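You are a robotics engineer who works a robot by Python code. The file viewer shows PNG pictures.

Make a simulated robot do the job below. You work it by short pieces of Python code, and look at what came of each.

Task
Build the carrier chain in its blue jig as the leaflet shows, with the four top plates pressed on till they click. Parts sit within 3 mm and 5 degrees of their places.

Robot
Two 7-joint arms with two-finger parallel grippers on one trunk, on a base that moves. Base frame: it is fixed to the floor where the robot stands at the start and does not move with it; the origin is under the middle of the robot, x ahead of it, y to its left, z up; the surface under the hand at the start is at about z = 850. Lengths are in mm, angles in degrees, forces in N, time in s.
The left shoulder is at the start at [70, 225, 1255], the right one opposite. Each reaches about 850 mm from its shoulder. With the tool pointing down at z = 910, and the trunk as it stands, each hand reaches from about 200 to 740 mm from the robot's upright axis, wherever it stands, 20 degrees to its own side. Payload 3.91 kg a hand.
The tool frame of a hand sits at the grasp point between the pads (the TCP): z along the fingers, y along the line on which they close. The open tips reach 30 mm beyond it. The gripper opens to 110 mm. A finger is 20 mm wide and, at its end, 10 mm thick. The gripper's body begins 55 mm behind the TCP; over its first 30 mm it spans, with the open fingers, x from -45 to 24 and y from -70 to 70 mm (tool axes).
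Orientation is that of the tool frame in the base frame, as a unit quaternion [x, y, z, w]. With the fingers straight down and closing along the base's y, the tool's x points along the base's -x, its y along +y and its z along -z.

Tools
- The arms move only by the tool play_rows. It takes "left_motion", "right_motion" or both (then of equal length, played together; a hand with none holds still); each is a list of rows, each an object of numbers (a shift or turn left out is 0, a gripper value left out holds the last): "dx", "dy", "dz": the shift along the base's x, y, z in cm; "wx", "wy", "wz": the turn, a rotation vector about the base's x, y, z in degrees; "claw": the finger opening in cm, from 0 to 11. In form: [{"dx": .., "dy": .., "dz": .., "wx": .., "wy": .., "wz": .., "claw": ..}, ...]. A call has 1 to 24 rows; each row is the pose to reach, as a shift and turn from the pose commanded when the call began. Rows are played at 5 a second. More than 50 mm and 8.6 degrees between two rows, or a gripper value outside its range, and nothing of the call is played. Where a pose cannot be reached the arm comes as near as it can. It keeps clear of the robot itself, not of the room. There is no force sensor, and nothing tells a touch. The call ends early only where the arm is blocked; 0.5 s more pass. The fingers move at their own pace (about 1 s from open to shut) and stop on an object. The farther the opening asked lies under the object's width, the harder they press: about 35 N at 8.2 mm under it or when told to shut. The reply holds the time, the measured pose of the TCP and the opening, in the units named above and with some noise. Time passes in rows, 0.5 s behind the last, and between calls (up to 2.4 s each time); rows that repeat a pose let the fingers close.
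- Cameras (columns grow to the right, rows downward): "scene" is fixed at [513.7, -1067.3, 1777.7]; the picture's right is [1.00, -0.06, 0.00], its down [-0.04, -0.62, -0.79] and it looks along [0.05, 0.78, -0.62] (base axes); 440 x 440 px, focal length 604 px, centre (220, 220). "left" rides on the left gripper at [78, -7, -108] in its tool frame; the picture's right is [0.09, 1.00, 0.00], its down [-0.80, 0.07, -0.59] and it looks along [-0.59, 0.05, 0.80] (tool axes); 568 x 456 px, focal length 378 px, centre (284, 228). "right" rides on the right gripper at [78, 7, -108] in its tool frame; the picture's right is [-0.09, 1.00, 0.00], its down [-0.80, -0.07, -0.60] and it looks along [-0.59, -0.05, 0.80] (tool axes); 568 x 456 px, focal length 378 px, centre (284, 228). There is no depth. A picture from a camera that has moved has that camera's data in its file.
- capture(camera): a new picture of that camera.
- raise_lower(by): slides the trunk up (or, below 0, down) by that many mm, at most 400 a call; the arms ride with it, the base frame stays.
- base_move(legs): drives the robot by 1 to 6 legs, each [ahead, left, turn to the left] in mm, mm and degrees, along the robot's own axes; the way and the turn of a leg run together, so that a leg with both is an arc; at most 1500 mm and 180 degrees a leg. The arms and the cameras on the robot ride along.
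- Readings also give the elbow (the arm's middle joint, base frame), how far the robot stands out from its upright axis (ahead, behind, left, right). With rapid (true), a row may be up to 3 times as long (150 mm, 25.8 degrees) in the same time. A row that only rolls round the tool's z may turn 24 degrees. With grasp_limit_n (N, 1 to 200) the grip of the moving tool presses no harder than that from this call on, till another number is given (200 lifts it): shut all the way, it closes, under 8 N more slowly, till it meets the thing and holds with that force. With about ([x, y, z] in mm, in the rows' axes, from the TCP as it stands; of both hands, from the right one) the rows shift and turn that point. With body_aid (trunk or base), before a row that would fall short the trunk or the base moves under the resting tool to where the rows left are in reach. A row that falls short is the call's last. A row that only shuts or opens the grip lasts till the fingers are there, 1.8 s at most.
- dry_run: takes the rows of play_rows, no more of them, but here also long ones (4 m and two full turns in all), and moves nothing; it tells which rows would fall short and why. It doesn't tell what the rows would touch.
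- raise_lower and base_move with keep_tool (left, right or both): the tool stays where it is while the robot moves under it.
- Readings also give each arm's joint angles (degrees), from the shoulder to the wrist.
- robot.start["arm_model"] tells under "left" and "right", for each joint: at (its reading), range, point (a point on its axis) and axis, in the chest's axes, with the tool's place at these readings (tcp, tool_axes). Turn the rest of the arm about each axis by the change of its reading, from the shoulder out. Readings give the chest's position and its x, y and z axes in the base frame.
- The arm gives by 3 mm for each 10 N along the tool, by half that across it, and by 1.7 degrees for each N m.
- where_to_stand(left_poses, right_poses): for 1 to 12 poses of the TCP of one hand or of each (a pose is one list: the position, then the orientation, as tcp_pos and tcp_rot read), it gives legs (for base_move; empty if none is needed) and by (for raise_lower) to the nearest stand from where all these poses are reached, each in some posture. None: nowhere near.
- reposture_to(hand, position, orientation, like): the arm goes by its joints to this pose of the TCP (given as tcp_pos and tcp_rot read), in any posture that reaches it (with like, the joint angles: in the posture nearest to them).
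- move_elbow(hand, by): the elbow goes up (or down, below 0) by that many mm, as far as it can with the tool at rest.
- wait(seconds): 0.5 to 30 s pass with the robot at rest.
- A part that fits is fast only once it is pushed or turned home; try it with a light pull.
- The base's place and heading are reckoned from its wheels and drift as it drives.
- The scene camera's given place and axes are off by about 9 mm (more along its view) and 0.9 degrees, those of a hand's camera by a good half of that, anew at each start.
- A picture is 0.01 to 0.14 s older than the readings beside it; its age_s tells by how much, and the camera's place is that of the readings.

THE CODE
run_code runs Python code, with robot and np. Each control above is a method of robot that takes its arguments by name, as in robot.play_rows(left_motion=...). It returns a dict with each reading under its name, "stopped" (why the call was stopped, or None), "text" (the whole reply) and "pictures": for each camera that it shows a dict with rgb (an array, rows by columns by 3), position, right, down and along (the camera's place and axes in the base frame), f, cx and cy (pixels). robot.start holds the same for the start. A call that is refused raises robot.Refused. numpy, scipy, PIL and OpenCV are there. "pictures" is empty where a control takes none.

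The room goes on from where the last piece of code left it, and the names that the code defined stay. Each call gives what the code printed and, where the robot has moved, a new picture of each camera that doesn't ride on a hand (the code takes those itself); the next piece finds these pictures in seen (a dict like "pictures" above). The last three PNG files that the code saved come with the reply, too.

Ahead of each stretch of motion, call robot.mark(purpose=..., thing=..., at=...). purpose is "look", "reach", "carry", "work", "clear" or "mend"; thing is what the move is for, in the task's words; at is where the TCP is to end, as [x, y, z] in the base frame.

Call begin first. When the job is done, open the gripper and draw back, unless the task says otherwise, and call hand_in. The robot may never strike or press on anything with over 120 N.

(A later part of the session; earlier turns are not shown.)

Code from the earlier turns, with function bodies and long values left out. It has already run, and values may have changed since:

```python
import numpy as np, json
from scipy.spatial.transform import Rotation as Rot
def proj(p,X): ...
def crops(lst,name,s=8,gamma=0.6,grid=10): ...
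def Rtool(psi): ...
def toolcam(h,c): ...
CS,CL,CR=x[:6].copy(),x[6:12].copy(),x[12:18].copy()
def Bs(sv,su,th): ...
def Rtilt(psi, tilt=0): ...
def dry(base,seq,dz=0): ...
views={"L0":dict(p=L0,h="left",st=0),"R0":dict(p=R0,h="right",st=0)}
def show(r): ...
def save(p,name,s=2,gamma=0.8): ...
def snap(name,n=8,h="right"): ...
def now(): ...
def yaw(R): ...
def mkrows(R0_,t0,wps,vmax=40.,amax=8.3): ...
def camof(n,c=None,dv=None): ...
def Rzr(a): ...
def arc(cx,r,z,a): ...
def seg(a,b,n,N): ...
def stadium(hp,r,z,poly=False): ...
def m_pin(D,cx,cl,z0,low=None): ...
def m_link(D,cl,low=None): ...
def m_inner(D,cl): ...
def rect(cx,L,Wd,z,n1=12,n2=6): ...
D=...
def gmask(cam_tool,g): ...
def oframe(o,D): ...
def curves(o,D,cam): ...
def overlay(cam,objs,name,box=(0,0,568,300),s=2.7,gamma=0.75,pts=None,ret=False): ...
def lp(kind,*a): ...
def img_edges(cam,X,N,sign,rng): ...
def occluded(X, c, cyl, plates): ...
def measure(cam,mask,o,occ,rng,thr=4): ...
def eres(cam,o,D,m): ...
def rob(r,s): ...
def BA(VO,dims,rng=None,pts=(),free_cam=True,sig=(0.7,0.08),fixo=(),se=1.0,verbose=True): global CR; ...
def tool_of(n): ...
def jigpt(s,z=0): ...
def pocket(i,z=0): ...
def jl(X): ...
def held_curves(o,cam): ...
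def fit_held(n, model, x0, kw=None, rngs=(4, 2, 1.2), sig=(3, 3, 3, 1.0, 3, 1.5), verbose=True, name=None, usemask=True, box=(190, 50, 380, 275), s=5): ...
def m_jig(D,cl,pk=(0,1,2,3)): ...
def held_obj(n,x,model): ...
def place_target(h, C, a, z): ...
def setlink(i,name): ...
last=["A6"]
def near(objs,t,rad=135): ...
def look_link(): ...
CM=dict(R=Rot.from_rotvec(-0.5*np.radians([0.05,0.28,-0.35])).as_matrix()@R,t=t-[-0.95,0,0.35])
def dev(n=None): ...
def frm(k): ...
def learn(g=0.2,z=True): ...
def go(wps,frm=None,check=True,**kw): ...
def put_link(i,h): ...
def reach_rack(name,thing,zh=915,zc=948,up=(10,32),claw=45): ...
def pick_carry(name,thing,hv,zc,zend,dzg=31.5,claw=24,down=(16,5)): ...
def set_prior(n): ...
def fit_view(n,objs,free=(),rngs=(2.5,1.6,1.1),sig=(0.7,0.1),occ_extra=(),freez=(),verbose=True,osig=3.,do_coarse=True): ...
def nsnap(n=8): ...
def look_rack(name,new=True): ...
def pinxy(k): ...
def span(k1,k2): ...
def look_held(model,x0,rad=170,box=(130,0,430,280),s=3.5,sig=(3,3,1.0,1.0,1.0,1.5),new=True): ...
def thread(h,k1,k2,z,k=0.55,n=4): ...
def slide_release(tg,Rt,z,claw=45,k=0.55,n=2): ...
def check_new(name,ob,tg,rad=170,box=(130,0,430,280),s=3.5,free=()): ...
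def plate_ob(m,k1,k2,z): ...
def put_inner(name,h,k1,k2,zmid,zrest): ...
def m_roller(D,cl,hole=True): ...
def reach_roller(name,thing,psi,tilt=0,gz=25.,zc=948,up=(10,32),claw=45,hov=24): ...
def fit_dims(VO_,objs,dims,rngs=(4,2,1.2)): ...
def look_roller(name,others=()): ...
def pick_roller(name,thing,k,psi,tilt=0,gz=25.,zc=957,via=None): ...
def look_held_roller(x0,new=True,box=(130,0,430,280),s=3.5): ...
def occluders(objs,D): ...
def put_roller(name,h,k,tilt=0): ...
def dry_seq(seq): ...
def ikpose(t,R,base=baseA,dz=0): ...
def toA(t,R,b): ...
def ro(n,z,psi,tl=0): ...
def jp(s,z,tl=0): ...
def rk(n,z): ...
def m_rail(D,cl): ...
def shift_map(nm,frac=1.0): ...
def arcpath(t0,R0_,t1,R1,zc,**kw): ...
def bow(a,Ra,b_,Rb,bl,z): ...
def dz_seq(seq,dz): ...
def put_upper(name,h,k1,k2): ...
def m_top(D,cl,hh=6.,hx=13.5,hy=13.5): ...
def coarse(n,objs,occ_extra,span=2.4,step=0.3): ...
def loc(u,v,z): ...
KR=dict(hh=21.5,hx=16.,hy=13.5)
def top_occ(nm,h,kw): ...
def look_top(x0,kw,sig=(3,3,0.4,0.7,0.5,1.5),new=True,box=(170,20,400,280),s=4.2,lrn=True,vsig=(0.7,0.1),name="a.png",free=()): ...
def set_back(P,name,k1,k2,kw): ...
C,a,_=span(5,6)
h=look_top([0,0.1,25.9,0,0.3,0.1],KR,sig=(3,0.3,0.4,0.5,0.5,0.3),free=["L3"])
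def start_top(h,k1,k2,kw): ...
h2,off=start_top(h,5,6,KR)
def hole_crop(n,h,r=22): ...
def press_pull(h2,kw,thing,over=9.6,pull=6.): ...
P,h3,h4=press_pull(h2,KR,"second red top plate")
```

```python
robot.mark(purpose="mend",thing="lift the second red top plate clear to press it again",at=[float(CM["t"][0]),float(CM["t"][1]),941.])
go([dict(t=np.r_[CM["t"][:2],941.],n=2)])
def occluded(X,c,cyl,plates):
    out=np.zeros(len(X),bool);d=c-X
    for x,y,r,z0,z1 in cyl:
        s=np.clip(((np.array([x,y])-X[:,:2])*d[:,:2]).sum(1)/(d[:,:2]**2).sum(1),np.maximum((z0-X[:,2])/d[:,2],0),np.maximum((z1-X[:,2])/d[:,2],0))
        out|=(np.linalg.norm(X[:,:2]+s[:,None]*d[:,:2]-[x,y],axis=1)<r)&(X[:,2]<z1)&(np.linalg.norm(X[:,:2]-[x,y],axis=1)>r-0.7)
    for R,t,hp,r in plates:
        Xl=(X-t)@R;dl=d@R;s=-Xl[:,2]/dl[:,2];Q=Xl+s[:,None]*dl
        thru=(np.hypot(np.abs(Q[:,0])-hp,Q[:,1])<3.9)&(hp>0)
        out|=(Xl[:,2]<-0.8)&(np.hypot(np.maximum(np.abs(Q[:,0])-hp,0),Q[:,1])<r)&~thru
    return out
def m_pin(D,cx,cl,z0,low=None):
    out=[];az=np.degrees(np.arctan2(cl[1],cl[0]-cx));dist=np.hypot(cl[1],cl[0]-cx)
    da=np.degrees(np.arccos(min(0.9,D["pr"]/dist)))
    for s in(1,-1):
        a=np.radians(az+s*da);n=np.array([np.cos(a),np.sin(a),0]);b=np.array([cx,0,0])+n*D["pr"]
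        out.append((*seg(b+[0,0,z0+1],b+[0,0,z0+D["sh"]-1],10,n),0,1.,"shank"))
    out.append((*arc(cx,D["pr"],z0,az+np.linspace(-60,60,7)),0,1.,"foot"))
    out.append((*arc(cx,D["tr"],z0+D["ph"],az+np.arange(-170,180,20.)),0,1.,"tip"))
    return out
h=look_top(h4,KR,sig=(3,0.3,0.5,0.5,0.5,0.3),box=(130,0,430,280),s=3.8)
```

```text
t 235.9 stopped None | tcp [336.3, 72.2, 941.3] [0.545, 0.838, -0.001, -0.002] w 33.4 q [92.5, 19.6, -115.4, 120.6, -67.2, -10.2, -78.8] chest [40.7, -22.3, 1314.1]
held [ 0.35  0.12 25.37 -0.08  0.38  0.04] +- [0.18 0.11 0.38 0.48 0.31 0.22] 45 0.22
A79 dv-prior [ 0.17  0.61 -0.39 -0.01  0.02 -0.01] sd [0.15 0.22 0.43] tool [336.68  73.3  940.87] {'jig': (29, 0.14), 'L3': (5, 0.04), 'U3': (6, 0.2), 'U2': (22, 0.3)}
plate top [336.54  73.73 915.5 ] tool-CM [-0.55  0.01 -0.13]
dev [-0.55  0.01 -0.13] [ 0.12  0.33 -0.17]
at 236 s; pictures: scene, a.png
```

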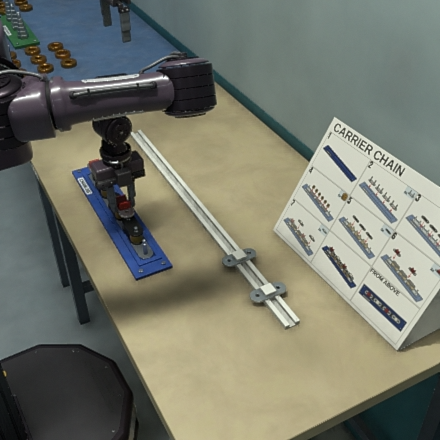

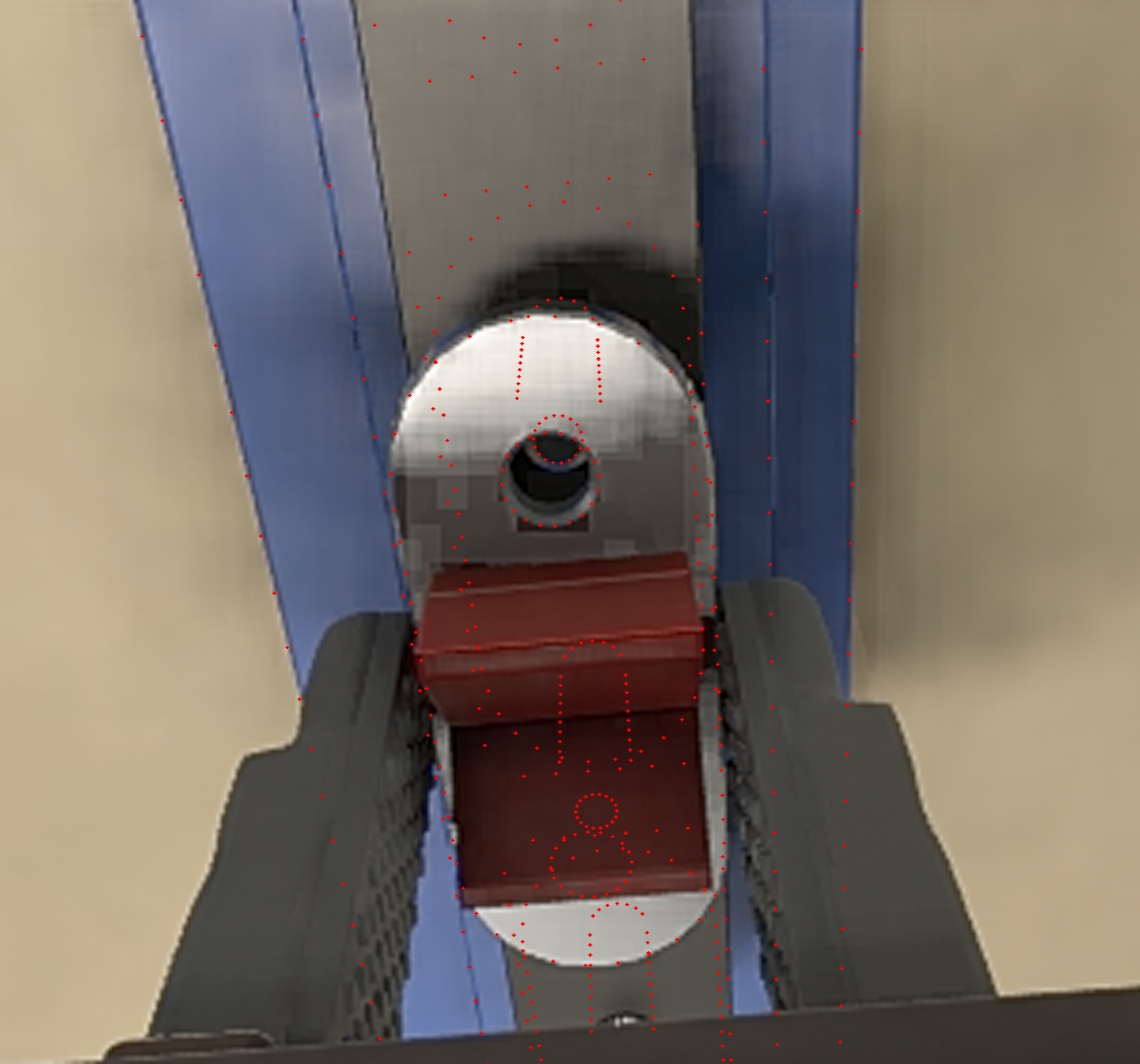

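```python
robot.mark(purpose="mend",thing="start the second red top plate on its pins again",at=[float(CM["t"][0]),float(CM["t"][1]),928.5])
h2,off=start_top(h,5,6,KR)
assert off[2]<1.3 and h2[2]>h[2]-1.2
def press_pull(h2,kw,thing,over=13.5,pull=6.):
    n0=last[0];top=oframe(held_obj(n0,h2,"top"),D)[1][2];P0_=CM["t"].copy();seat=tool_of(n0)[1][2]-(top-899.9)
    robot.mark(purpose="work",thing=f"press the {thing} till it clicks",at=[float(P0_[0]),float(P0_[1]),float(seat)])
    Pp=P0_-[0,0,top-899.9+over];go([dict(t=Pp,n=5),dict(t=Pp)])
    h3=look_top(h2-[0,0,over-9.3,0,0,0],kw,sig=(3,0.3,2.,0.5,1.,0.3),lrn=False,vsig=(1.5,0.1));n1=last[0]
    top=oframe(held_obj(n1,h3,"top"),D)[1][2];assert abs(top-899.9)<1.3,"not down"
    P=np.r_[CM["t"][:2],tool_of(n1)[1][2]]
    robot.mark(purpose="work",thing=f"try the {thing} with a light pull",at=(P+[0,0,3]).tolist())
    go([dict(t=P,n=2),dict(t=P+[0,0,pull],n=3)])
    h4=look_top(h3,kw,sig=(3,0.3,1.5,0.5,1.,0.3),lrn=False,vsig=(1.5,0.1));n2=last[0]
    crops([hole_crop(n0,h2),hole_crop(n1,h3),hole_crop(n2,h4)],"b.png",s=11,gamma=0.7)
    return P,h3,h4
P,h3,h4=press_pull(h2,KR,"second red top plate")
```

```text
correction [  0.69   0.03 -12.5 ] 0.14864490153034637
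t 237.0 stopped None | tcp [336.1, 72.4, 929.3] [0.541, 0.841, 0.001, 0.002] w 33.4 q [91.2, 19.0, -116.7, 119.2, -66.3, -11.8, -80.1] chest [40.6, -22.1, 1314.1]
held [ 0.44  0.14 25.25 -0.07  0.4   0.07] +- [0.28 0.11 0.59 0.48 0.45 0.22] 46 0.2
A80 dv-prior [ 0.75  0.67 -0.3  -0.02  0.04  0.01] sd [0.12 0.2  0.38] tool [337.69  73.27 928.37] {'jig': (30, 0.18), 'L3': (18, 0.41), 'U3': (9, 0.21), 'U2': (21, 0.24)}
plate top [337.75  73.72 903.13] tool-CM [ 0.08 -0.05 -0.05]
off [ 0.32 -0.05  0.  ]
t 238.3 stopped None | tcp [337.3, 72.8, 922.2] [0.54, 0.842, 0.003, 0.002] w 33.4 q [90.2, 18.7, -117.4, 118.0, -65.4, -12.8, -81.2] chest [36.7, -23.1, 1313.8]
held [-0.12  0.17 21.32 -0.07  0.22  0.1 ] +- [0.32 0.11 0.71 0.48 0.53 0.23] 42 0.21
A81 dv-prior [ 1.06  1.02 -0.06 -0.02  0.02 -0.02] sd [0.12 0.21 0.45] tool [337.6   73.56 921.17] {'jig': (29, 0.12), 'L3': (15, 0.31), 'U3': (5, 0.26), 'U2': (21, 0.4)}
plate top [337.95  73.61 899.85] tool-CM [-0.01  0.24  9.47]
Traceback (most recent call last):
  File "code95", line 16, in <module>
    P,h3,h4=press_pull(h2,KR,"second red top plate")
            ~~~~~~~~~~^^^^^^^^^^^^^^^^^^^^^^^^^^^^^^
  File "code95", line 12, in press_pull
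    go([dict(t=P,n=2),dict(t=P+[0,0,pull],n=3)])
    ~~^^^^^^^^^^^^^^^^^^^^^^^^^^^^^^^^^^^^^^^^^^
  File "code35", line 13, in go
    rows,Rn,tn=mkrows(R0_,t0,wps)
               ~~~~~~^^^^^^^^^^^^
  File "code19", line 8, in mkrows
    rv=Rot.from_matrix(R@Rp.T).as_rotvec()
       ~~~~~~~~~~~~~~~^^^^^^^^
ValueError: Non-positive determinant (left-handed or null coordinate frame) in rotation matrix 0: [[ 7.47e+10 -2.85e+11 -2.56e+11]
 [-2.85e+11  1.08e+12  9.77e+11]
 [-2.56e+11  9.77e+11  8.80e+11]].
at 238 s; pictures: scene, b.png, a.png
```

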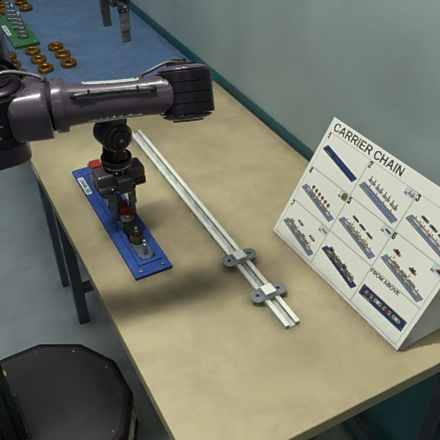

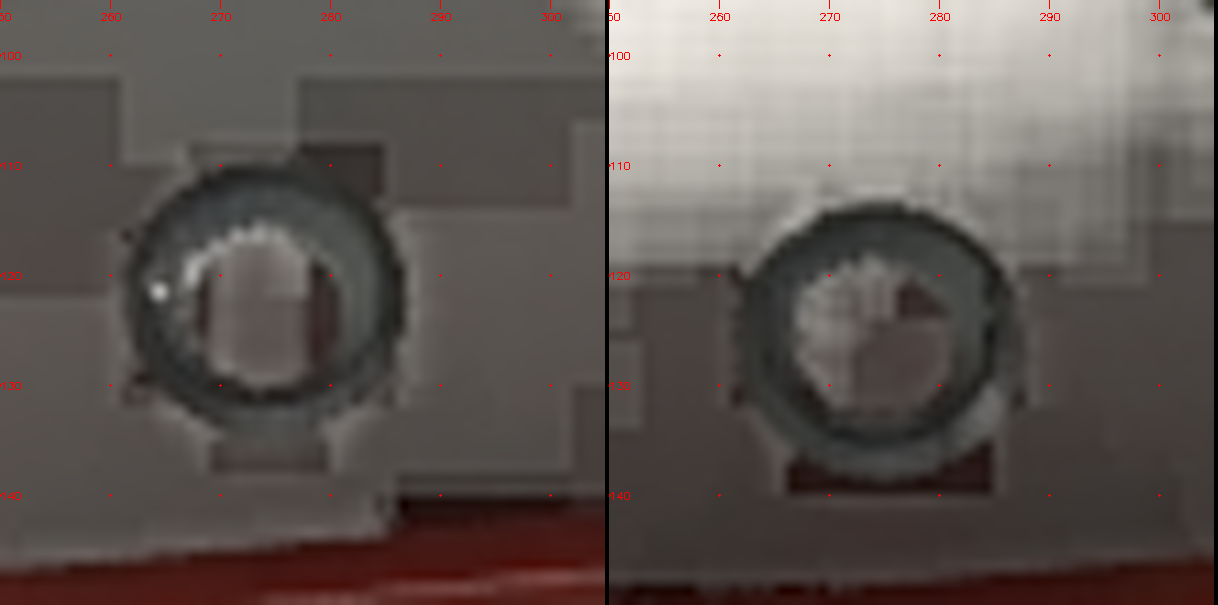

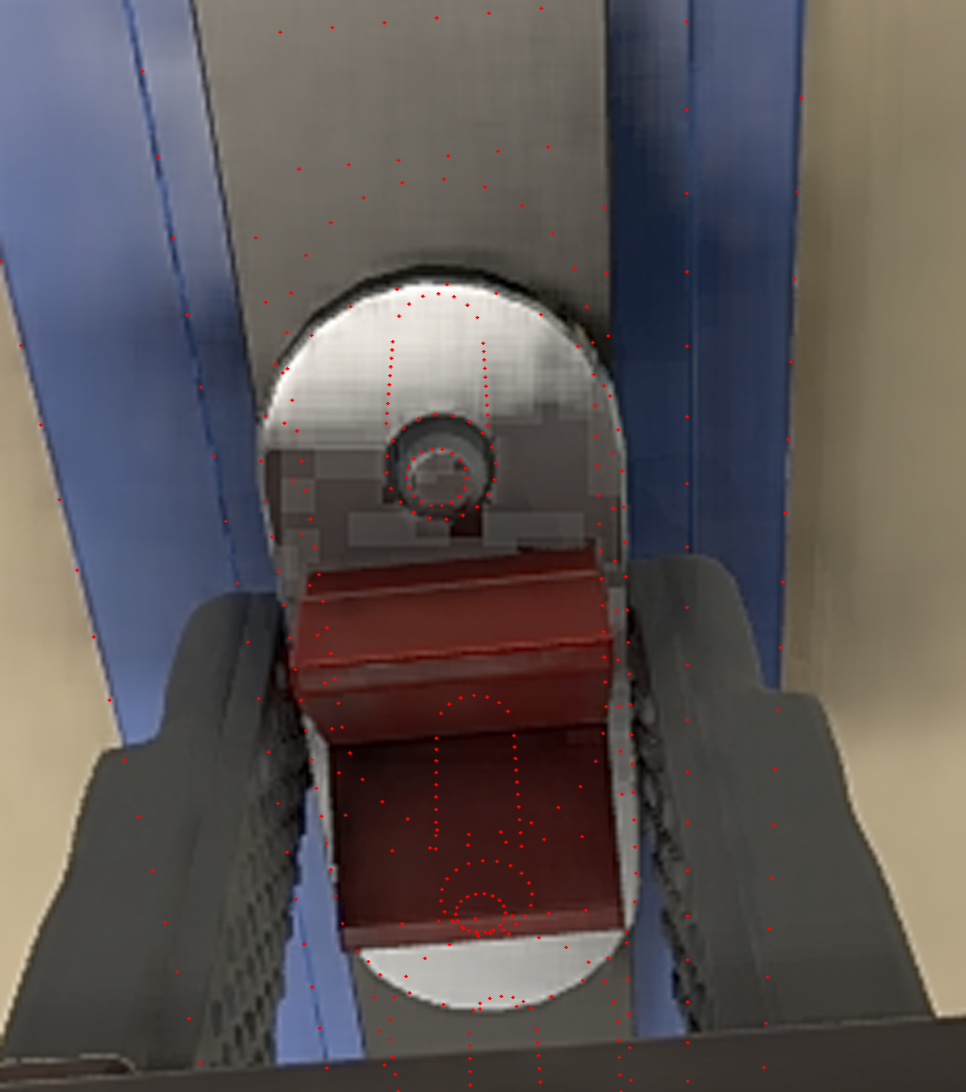

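```python
print(np.linalg.svd(CM["R"])[1])
def ortho_(M): U,_,Vt=np.linalg.svd(M);return U@Vt
Rm=tool_of(last[0])[0];Rn_=Rtool(span(5,6)[1]-180+0.05);print(Rot.from_matrix(Rm@Rn_.T).as_rotvec(degrees=True))
CM["R"]=ortho_(Rm+Rn_)
def go(wps,frm=None,check=True,**kw):
    CM["R"]=ortho_(CM["R"]);R0_,t0=(CM["R"],CM["t"]) if frm is None else frm;R0_=ortho_(R0_)
    rows,Rn,tn=mkrows(R0_,t0,wps)
    assert len(rows)<=24,len(rows)
    if check:
        d=robot.dry_run(right_motion=rows)["text"]
        if "every row is in reach" not in d: print("NOT PLAYED:",d);raise RuntimeError("reach")
    r=robot.play_rows(right_motion=rows,**kw);show(r)
    CM["t"]=CM["t"]+tn-t0;CM["R"]=ortho_(Rn@R0_.T@CM["R"])
    if r["stopped"]: print(r["text"]);raise RuntimeError("stopped")
    return r
n1=last[0];h3=fit_held(n1,"top",[0,0.1,21.3,0,0.2,0.1],sig=(3,0.3,2.,0.5,1.,0.3),kw=KR)
P=np.r_[CM["t"][:2],tool_of(n1)[1][2]]
robot.mark(purpose="work",thing="try the second red top plate with a light pull",at=(P+[0,0,3]).tolist())
go([dict(t=P,n=2),dict(t=P+[0,0,6],n=3)])
h4=look_top(h3,KR,sig=(3,0.3,1.5,0.5,1.,0.3),lrn=False,vsig=(1.5,0.1));n2=last[0]
crops([hole_crop("A80",h2),hole_crop(n1,h3),hole_crop(n2,h4)],"b.png",s=11,gamma=0.7)
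```

```text
[1427957.84     917.39       0.  ]
[ 0.24 -0.38  0.45]
held [-0.24  0.14 21.6  -0.    0.01  0.12] +- [0.32 0.11 0.7  0.48 0.53 0.23] 41 0.22
t 239.9 stopped None | tcp [335.5, 74.3, 928.9] [0.541, 0.841, 0.001, 0.002] w 33.4 q [90.9, 18.8, -116.7, 118.9, -66.3, -12.1, -80.2] chest [39.5, -21.0, 1314.3]
held [-0.31  0.1  21.56 -0.02 -0.05  0.13] +- [0.3  0.11 0.64 0.48 0.49 0.23] 42 0.19
A82 dv-prior [ 0.43  2.02 -0.98  0.   -0.02 -0.02] sd [0.16 0.26 0.47] tool [336.06  76.03 927.03] {'jig': (29, 0.12), 'L3': (7, 0.11), 'U2': (23, 0.44)}
plate top [336.39  75.82 905.48] tool-CM [-1.55  2.71 -0.13]
at 240 s; pictures: scene, a.png, b.png
```

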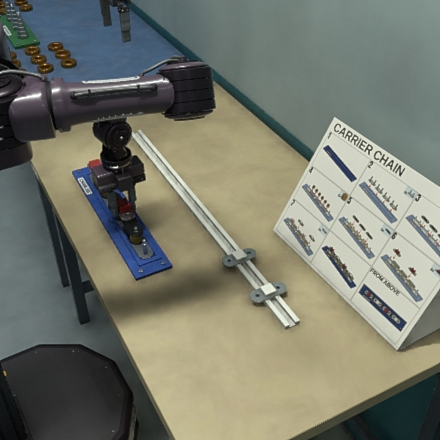

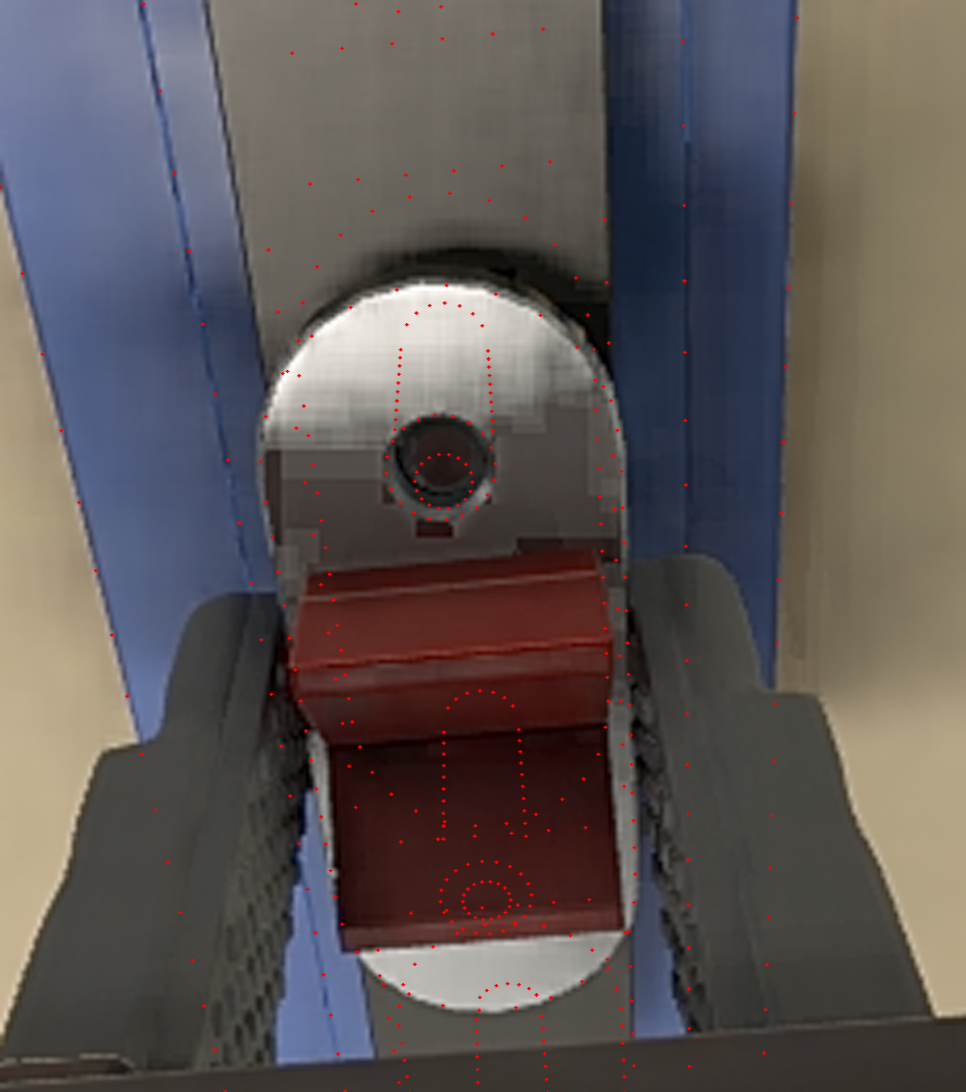

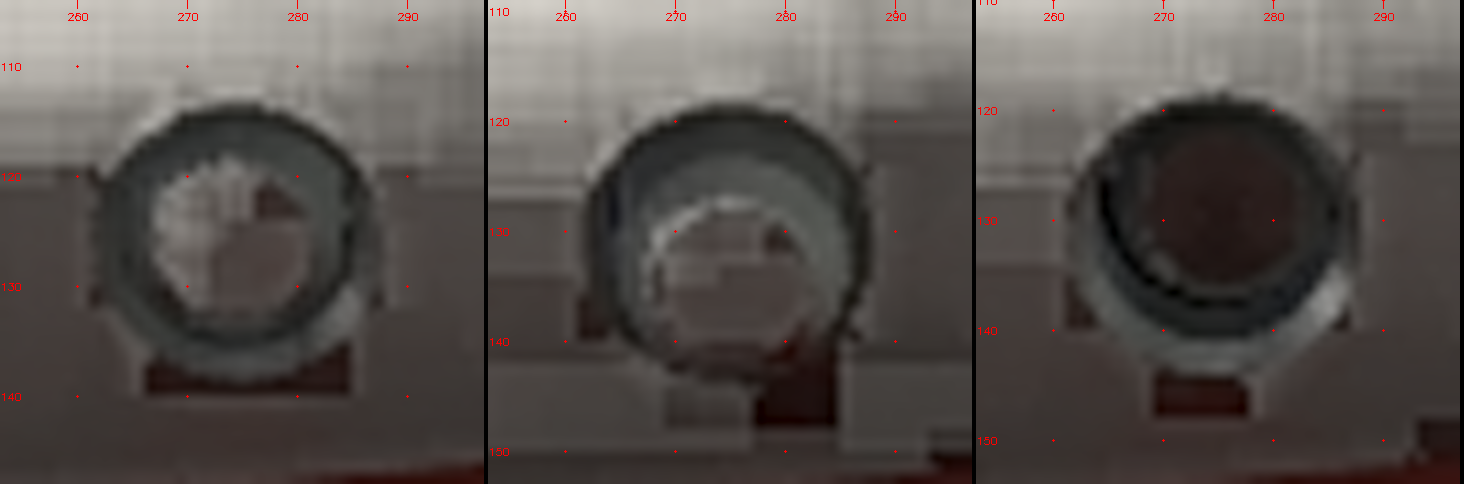

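```python
robot.mark(purpose="mend",thing="lift the second red top plate clear to press it again",at=[float(CM["t"][0]),float(CM["t"][1]),933.])
xy=CM["t"][:2].copy()
go([dict(t=np.r_[xy,935.]),dict(t=np.r_[xy,950.]),dict(t=np.r_[xy,950.]),dict(t=np.r_[xy,938.]),dict(t=np.r_[xy,932.5])])
h=look_top(h4,KR,sig=(3,0.3,0.5,0.5,0.5,0.3),box=(130,0,430,280),s=3.8)
```

```text
t 241.2 stopped None | tcp [337.3, 72.8, 932.6] [0.54, 0.841, 0.001, 0.002] w 33.4 q [91.3, 19.1, -116.0, 119.4, -67.0, -11.6, -79.9] chest [39.7, -21.0, 1314.2]
held [-0.34  0.05 21.61 -0.02 -0.09  0.1 ] +- [0.18 0.11 0.38 0.48 0.32 0.23] 40 0.17
A83 dv-prior [ 0.11  0.83 -0.3   0.   -0.01 -0.04] sd [0.16 0.23 0.42] tool [337.43  74.03 932.  ] {'jig': (26, 0.1), 'L3': (8, 0.17), 'U2': (22, 0.33)}
plate top [337.71  73.76 910.39] tool-CM [-0.18  0.71 -0.5 ]
dev [-0.18  0.71 -0.5 ] [-0.09 -0.06  0.04]
at 241 s; pictures: scene, a.png
```

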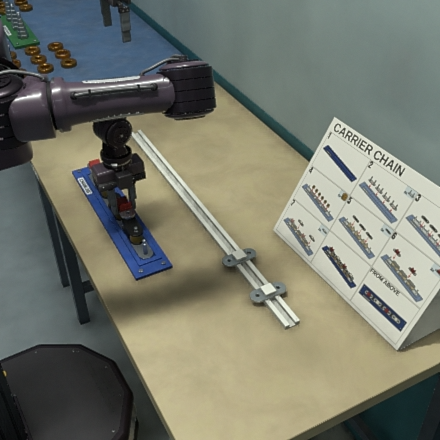

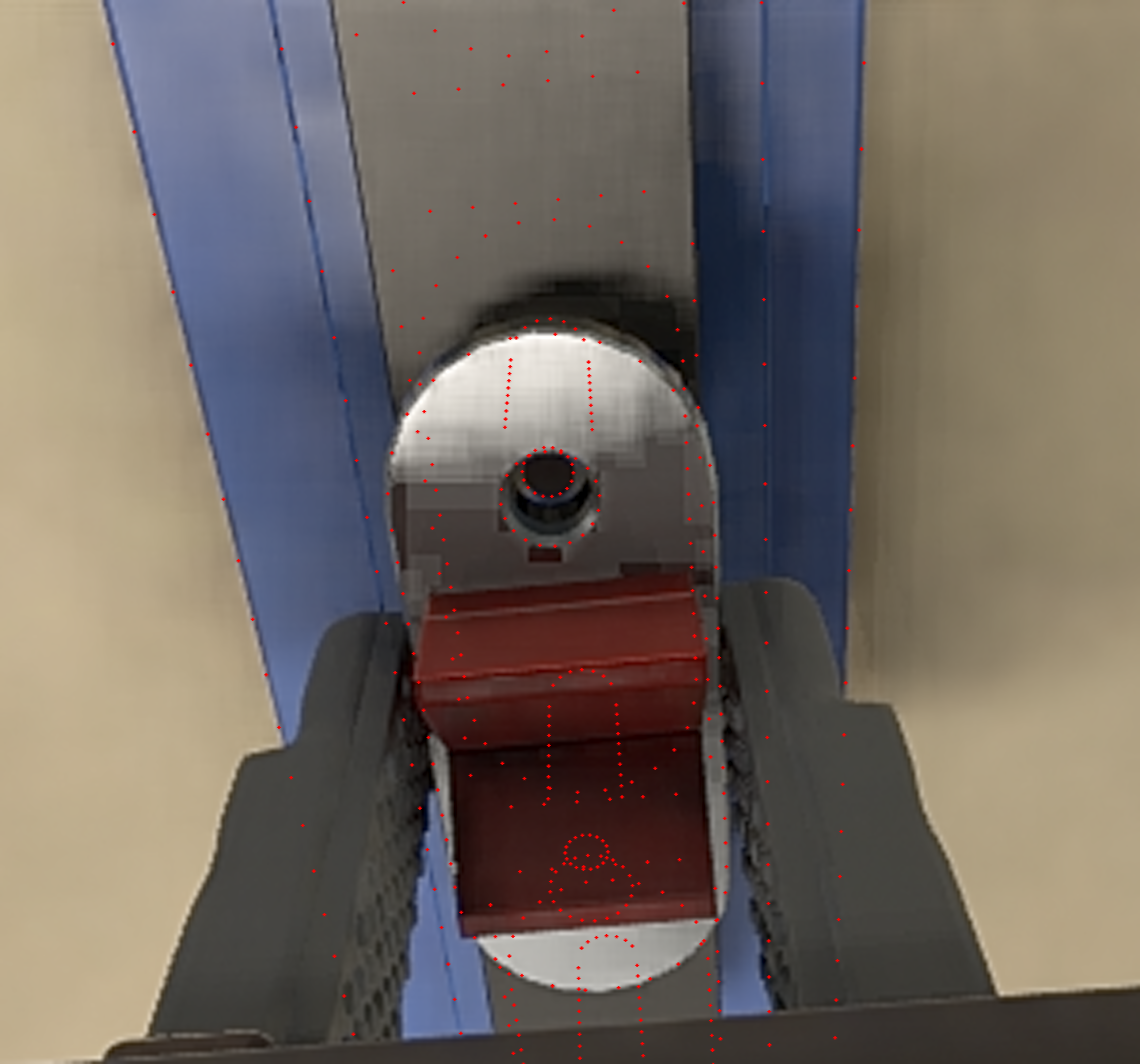

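```python
C,a,_=span(5,6);Rt,tg=place_target(h,C,a,899.9+h[2]);R,t=tool_of(last[0]);print(tg-t)
robot.mark(purpose="mend",thing="seat the second red top plate and grip it by its block",at=[float(C[0]),float(C[1]),932.2])
up_=C+[0,0,932.2]
go([dict(t=np.r_[tg[:2],t[2]-1.5],R=Rt),dict(t=tg,n=3),dict(t=tg,claw=39),dict(t=up_,n=2),dict(t=up_),dict(t=up_,claw=27)],frm=frm(0.55))
hb=look_top([0,0,32.2,0,0,0],KR,sig=(3,1,2,0.5,0.7,0.5),lrn=False)
crops([(views[last[0]]["p"],215,130,345,240)],"b.png",s=8,gamma=0.6)
```

```text
[ -0.28  -0.05 -10.49]
t 244.3 stopped None | tcp [335.4, 71.5, 931.9] [0.544, 0.839, -0.003, 0.0] w 28.1 q [91.2, 19.7, -115.8, 119.6, -67.0, -11.3, -80.0] chest [39.6, -21.0, 1314.2]
held [ 0.93  0.07 32.31  0.01 -0.16  0.08] +- [0.27 0.13 0.64 0.49 0.48 0.29] 44 0.15
A84 dv-prior [ 1.41 -0.01  0.03 -0.01  0.03  0.03] sd [0.11 0.2  0.4 ] tool [338.04  72.34 932.38] {'jig': (34, 0.16), 'L3': (14, 0.14), 'U3': (6, 0.23), 'U2': (20, 0.28)}
plate top [337.6   73.11 900.07] tool-CM [ 0.62 -1.04 -0.04]
at 244 s; pictures: scene, a.png, b.png
```

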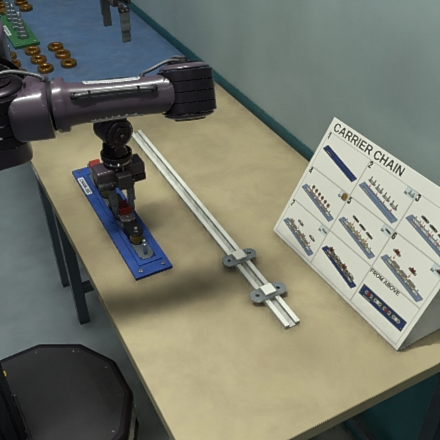

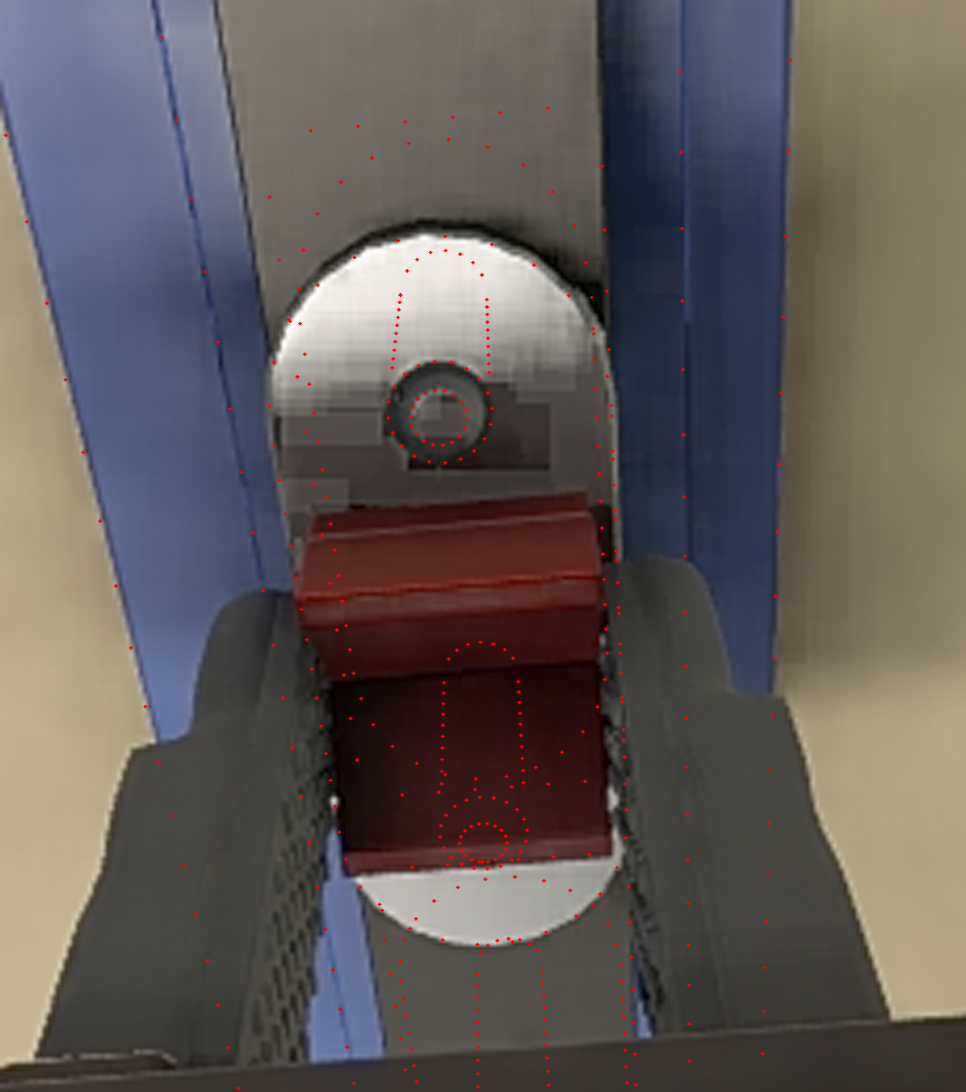

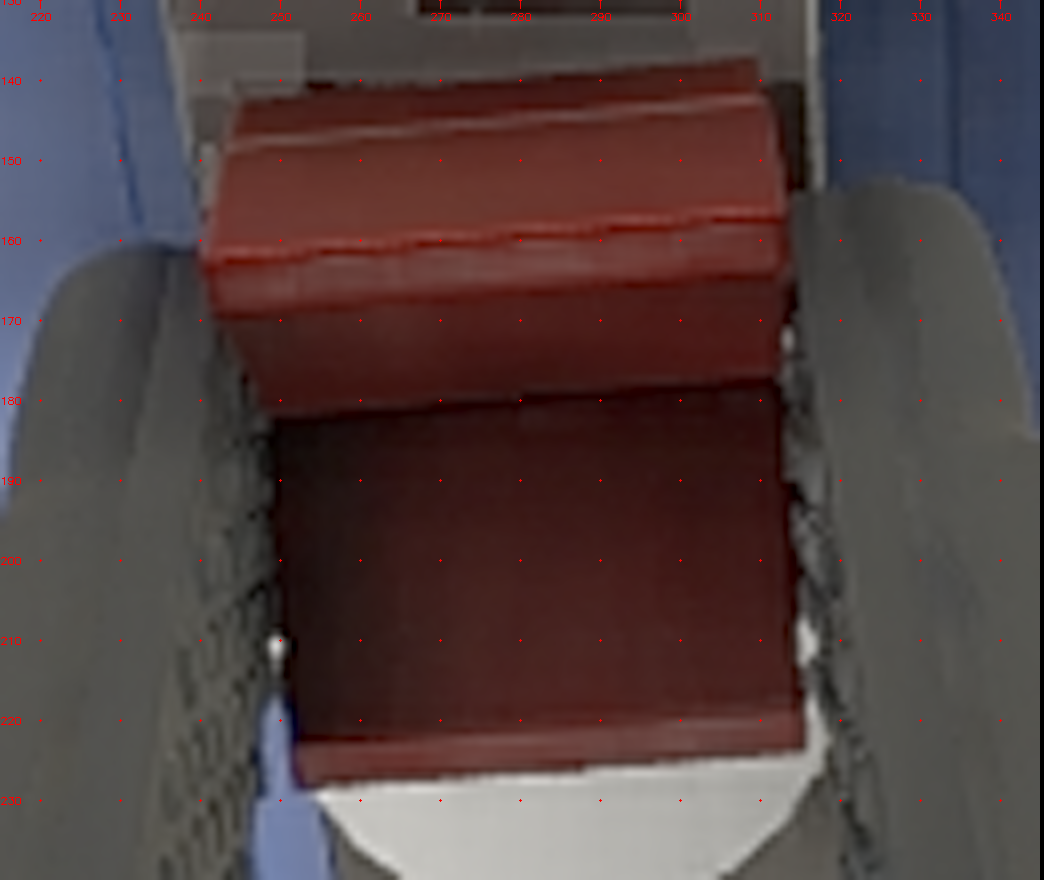

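```python
import inspect
from PIL import Image
p=robot.capture(camera="right")["pictures"]["right"]
Image.fromarray(p["rgb"]).resize((1136,912),Image.LANCZOS).save("cur_r.png")
s=robot.capture(camera="scene")["pictures"]["scene"]
Image.fromarray(s["rgb"]).resize((880,880),Image.LANCZOS).save("cur_s.png")
```

```text
at 244 s; pictures: cur_r.png, cur_s.png
```

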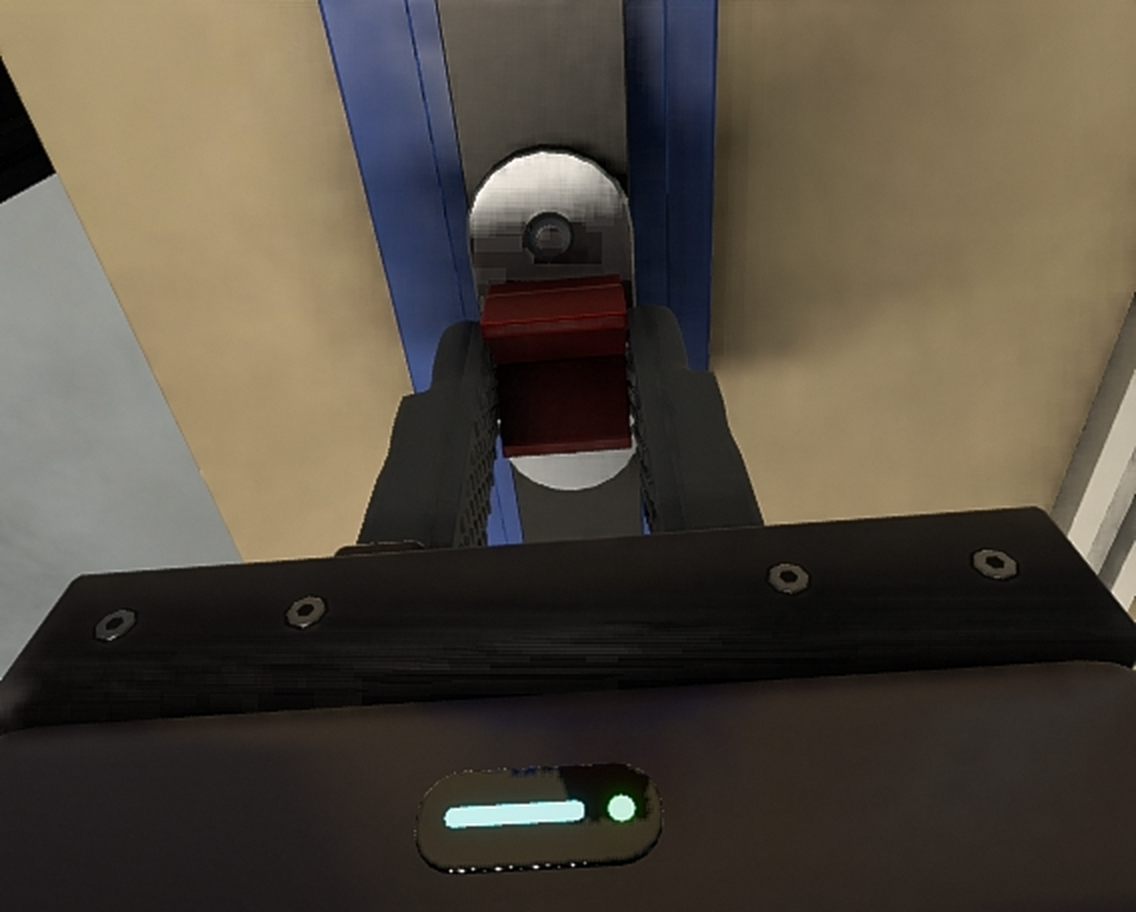

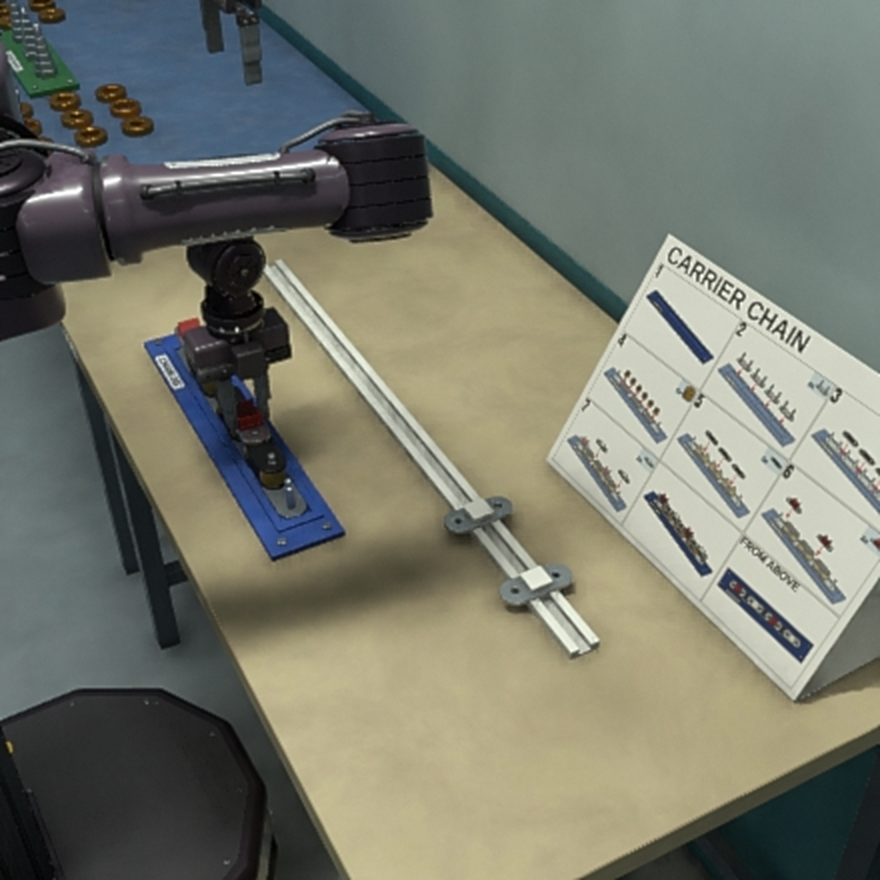

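```python
n_pre=last[0]
P0=CM["t"].copy()
robot.mark(purpose="work",thing="press the red top plate till it clicks",at=[float(P0[0]),float(P0[1]),930.5])
Pp=np.r_[P0[:2],916.0]
r=go([dict(t=Pp,n=5),dict(t=Pp)])
print(r["text"])
h3=look_top(hb-[0,0,1.3,0,0,0],KR,sig=(3,0.3,2.,0.5,1.,0.3),lrn=False,vsig=(1.5,0.1));n_pr=last[0]
print(h3,tool_of(n_pr)[1])
crops([hole_crop(n_pre,hb),hole_crop(n_pr,h3)],"b.png",s=11,gamma=0.7)
```

```text
t 245.6 stopped None | tcp [336.8, 71.1, 930.2] [0.543, 0.839, -0.001, 0.001] w 28.0 q [90.7, 19.4, -116.0, 118.6, -66.8, -11.5, -80.7] chest [37.0, -23.2, 1313.4]
time: 245.6
left_tcp_pos: [329.1, 406.9, 1228.3]
left_tcp_rot: [-0.232, 0.973, -0.001, 0.001]
left_gripper_width: 109.7
left_joint angles: [-26.4, 143.0, 37.2, 106.8, -71.4, 42.6, 143.8]
left_elbow: [28.4, 416.7, 1526.7]
right_tcp_pos: [336.8, 71.1, 930.2]
right_tcp_rot: [0.543, 0.839, -0.001, 0.001]
right_gripper_width: 28.0
right_joint angles: [90.7, 19.4, -116.0, 118.6, -66.8, -11.5, -80.7]
right_elbow: [497.7, -137.3, 1311.5]
right joints allow a turn about the tool's z of: [260.0, -100.0]
trunk travel left (down, up): [-809.0, 131.0]
robot x, y, heading: [34.3, -25.7, 26.8]
stands out: [510.0, 265.0, 476.0, 377.0]
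chest position: [37.0, -23.2, 1313.4]
chest axes: [[0.8922, 0.4516, -0.0009], [-0.4516, 0.8922, -0.0003], [0.0007, 0.0007, 1.0]]
held [ 0.67 -0.02 31.28  0.   -0.42  0.03] +- [0.26 0.11 0.62 0.48 0.49 0.22] 46 0.17
A85 dv-prior [ 0.37  2.28 -0.44 -0.    0.01 -0.05] sd [0.14 0.22 0.48] tool [337.68  73.02 930.13] {'jig': (32, 0.06), 'L3': (17, 0.23), 'U2': (23, 0.31)}
plate top [337.44  73.54 898.85] tool-CM [ 0.27 -0.36 14.13]
[ 0.67 -0.02 31.28  0.   -0.42  0.03] [337.68  73.02 930.13]
at 246 s; pictures: scene, a.png, b.png
```

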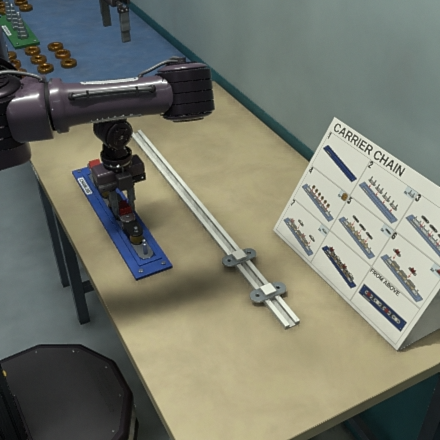

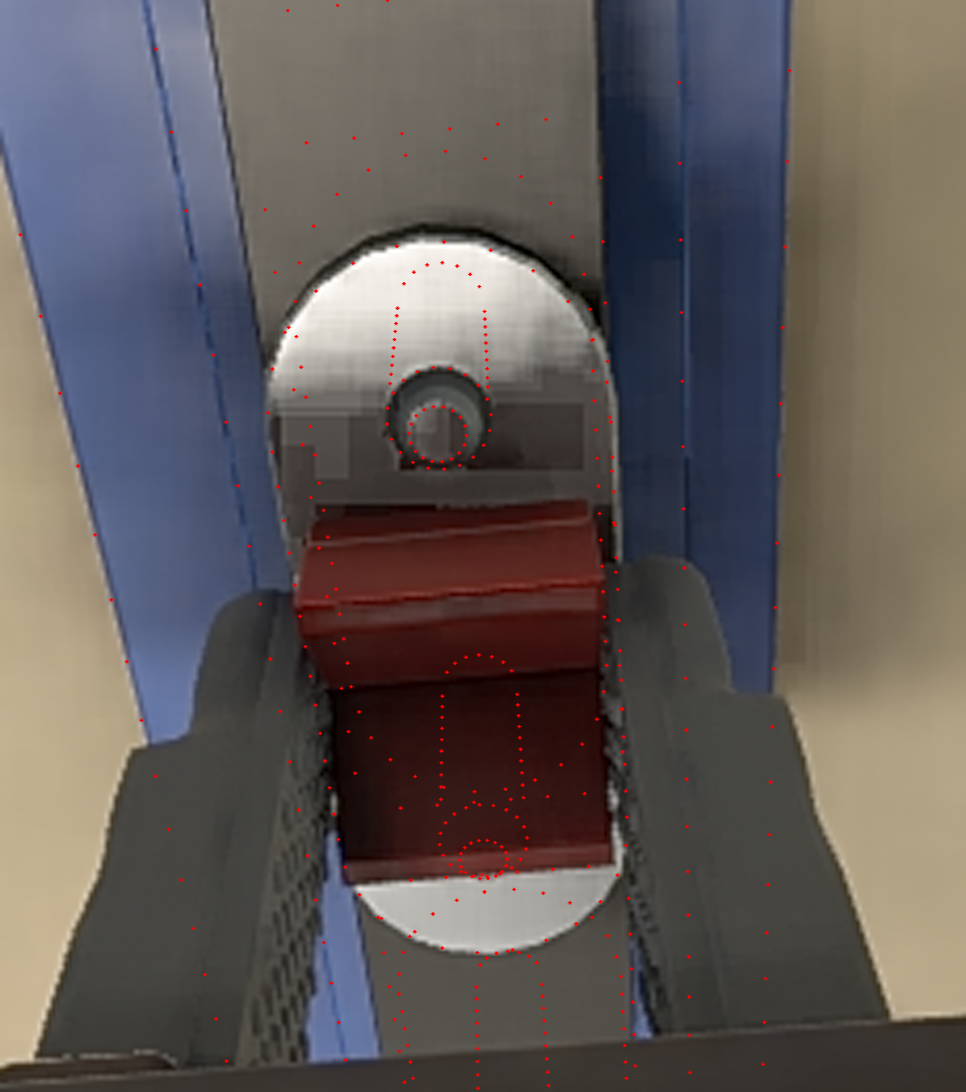

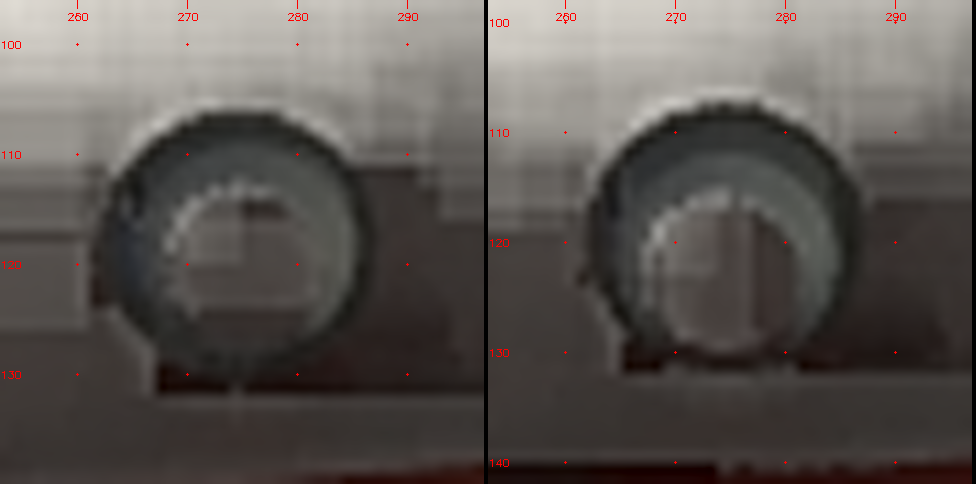

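```python
P=np.r_[CM["t"][:2],930.4]
robot.mark(purpose="work",thing="try the red top plate with a light pull",at=(P+[0,0,3]).tolist())
r=go([dict(t=P,n=2),dict(t=P,claw=19),dict(t=P+[0,0,3.5],n=3)])
h4=look_top(h3,KR,sig=(3,0.3,1.5,0.5,1.,0.3),lrn=False,vsig=(1.5,0.1));n_pl=last[0]
print(h4,tool_of(n_pl)[1],views[n_pl]["rd"]["right_tcp_pos"],CM["t"])
crops([hole_crop(n_pre,hb),hole_crop(n_pr,h3),hole_crop(n_pl,h4)],"b.png",s=11,gamma=0.7)
```

```text
t 247.5 stopped None | tcp [336.2, 72.9, 930.4] [0.543, 0.839, -0.002, 0.001] w 27.6 q [91.1, 19.1, -116.5, 119.2, -66.5, -11.6, -79.9] chest [40.7, -22.0, 1316.7]
held [ 0.61 -0.04 31.55 -0.   -0.28 -0.02] +- [0.25 0.11 0.58 0.48 0.47 0.23] 46 0.18
A86 dv-prior [ 0.96  1.08  0.41 -0.01  0.03  0.  ] sd [0.13 0.22 0.5 ] tool [337.59  73.37 930.93] {'jig': (31, 0.15), 'L3': (16, 0.16), 'U3': (6, 0.54), 'U2': (22, 0.29)}
plate top [337.28  73.85 899.38] tool-CM [ 0.18 -0.01 -2.97]
[ 0.61 -0.04 31.55 -0.   -0.28 -0.02] [337.59  73.37 930.93] [336.2, 72.9, 930.4] [337.42  73.38 933.9 ]
at 248 s; pictures: scene, a.png, b.png
```

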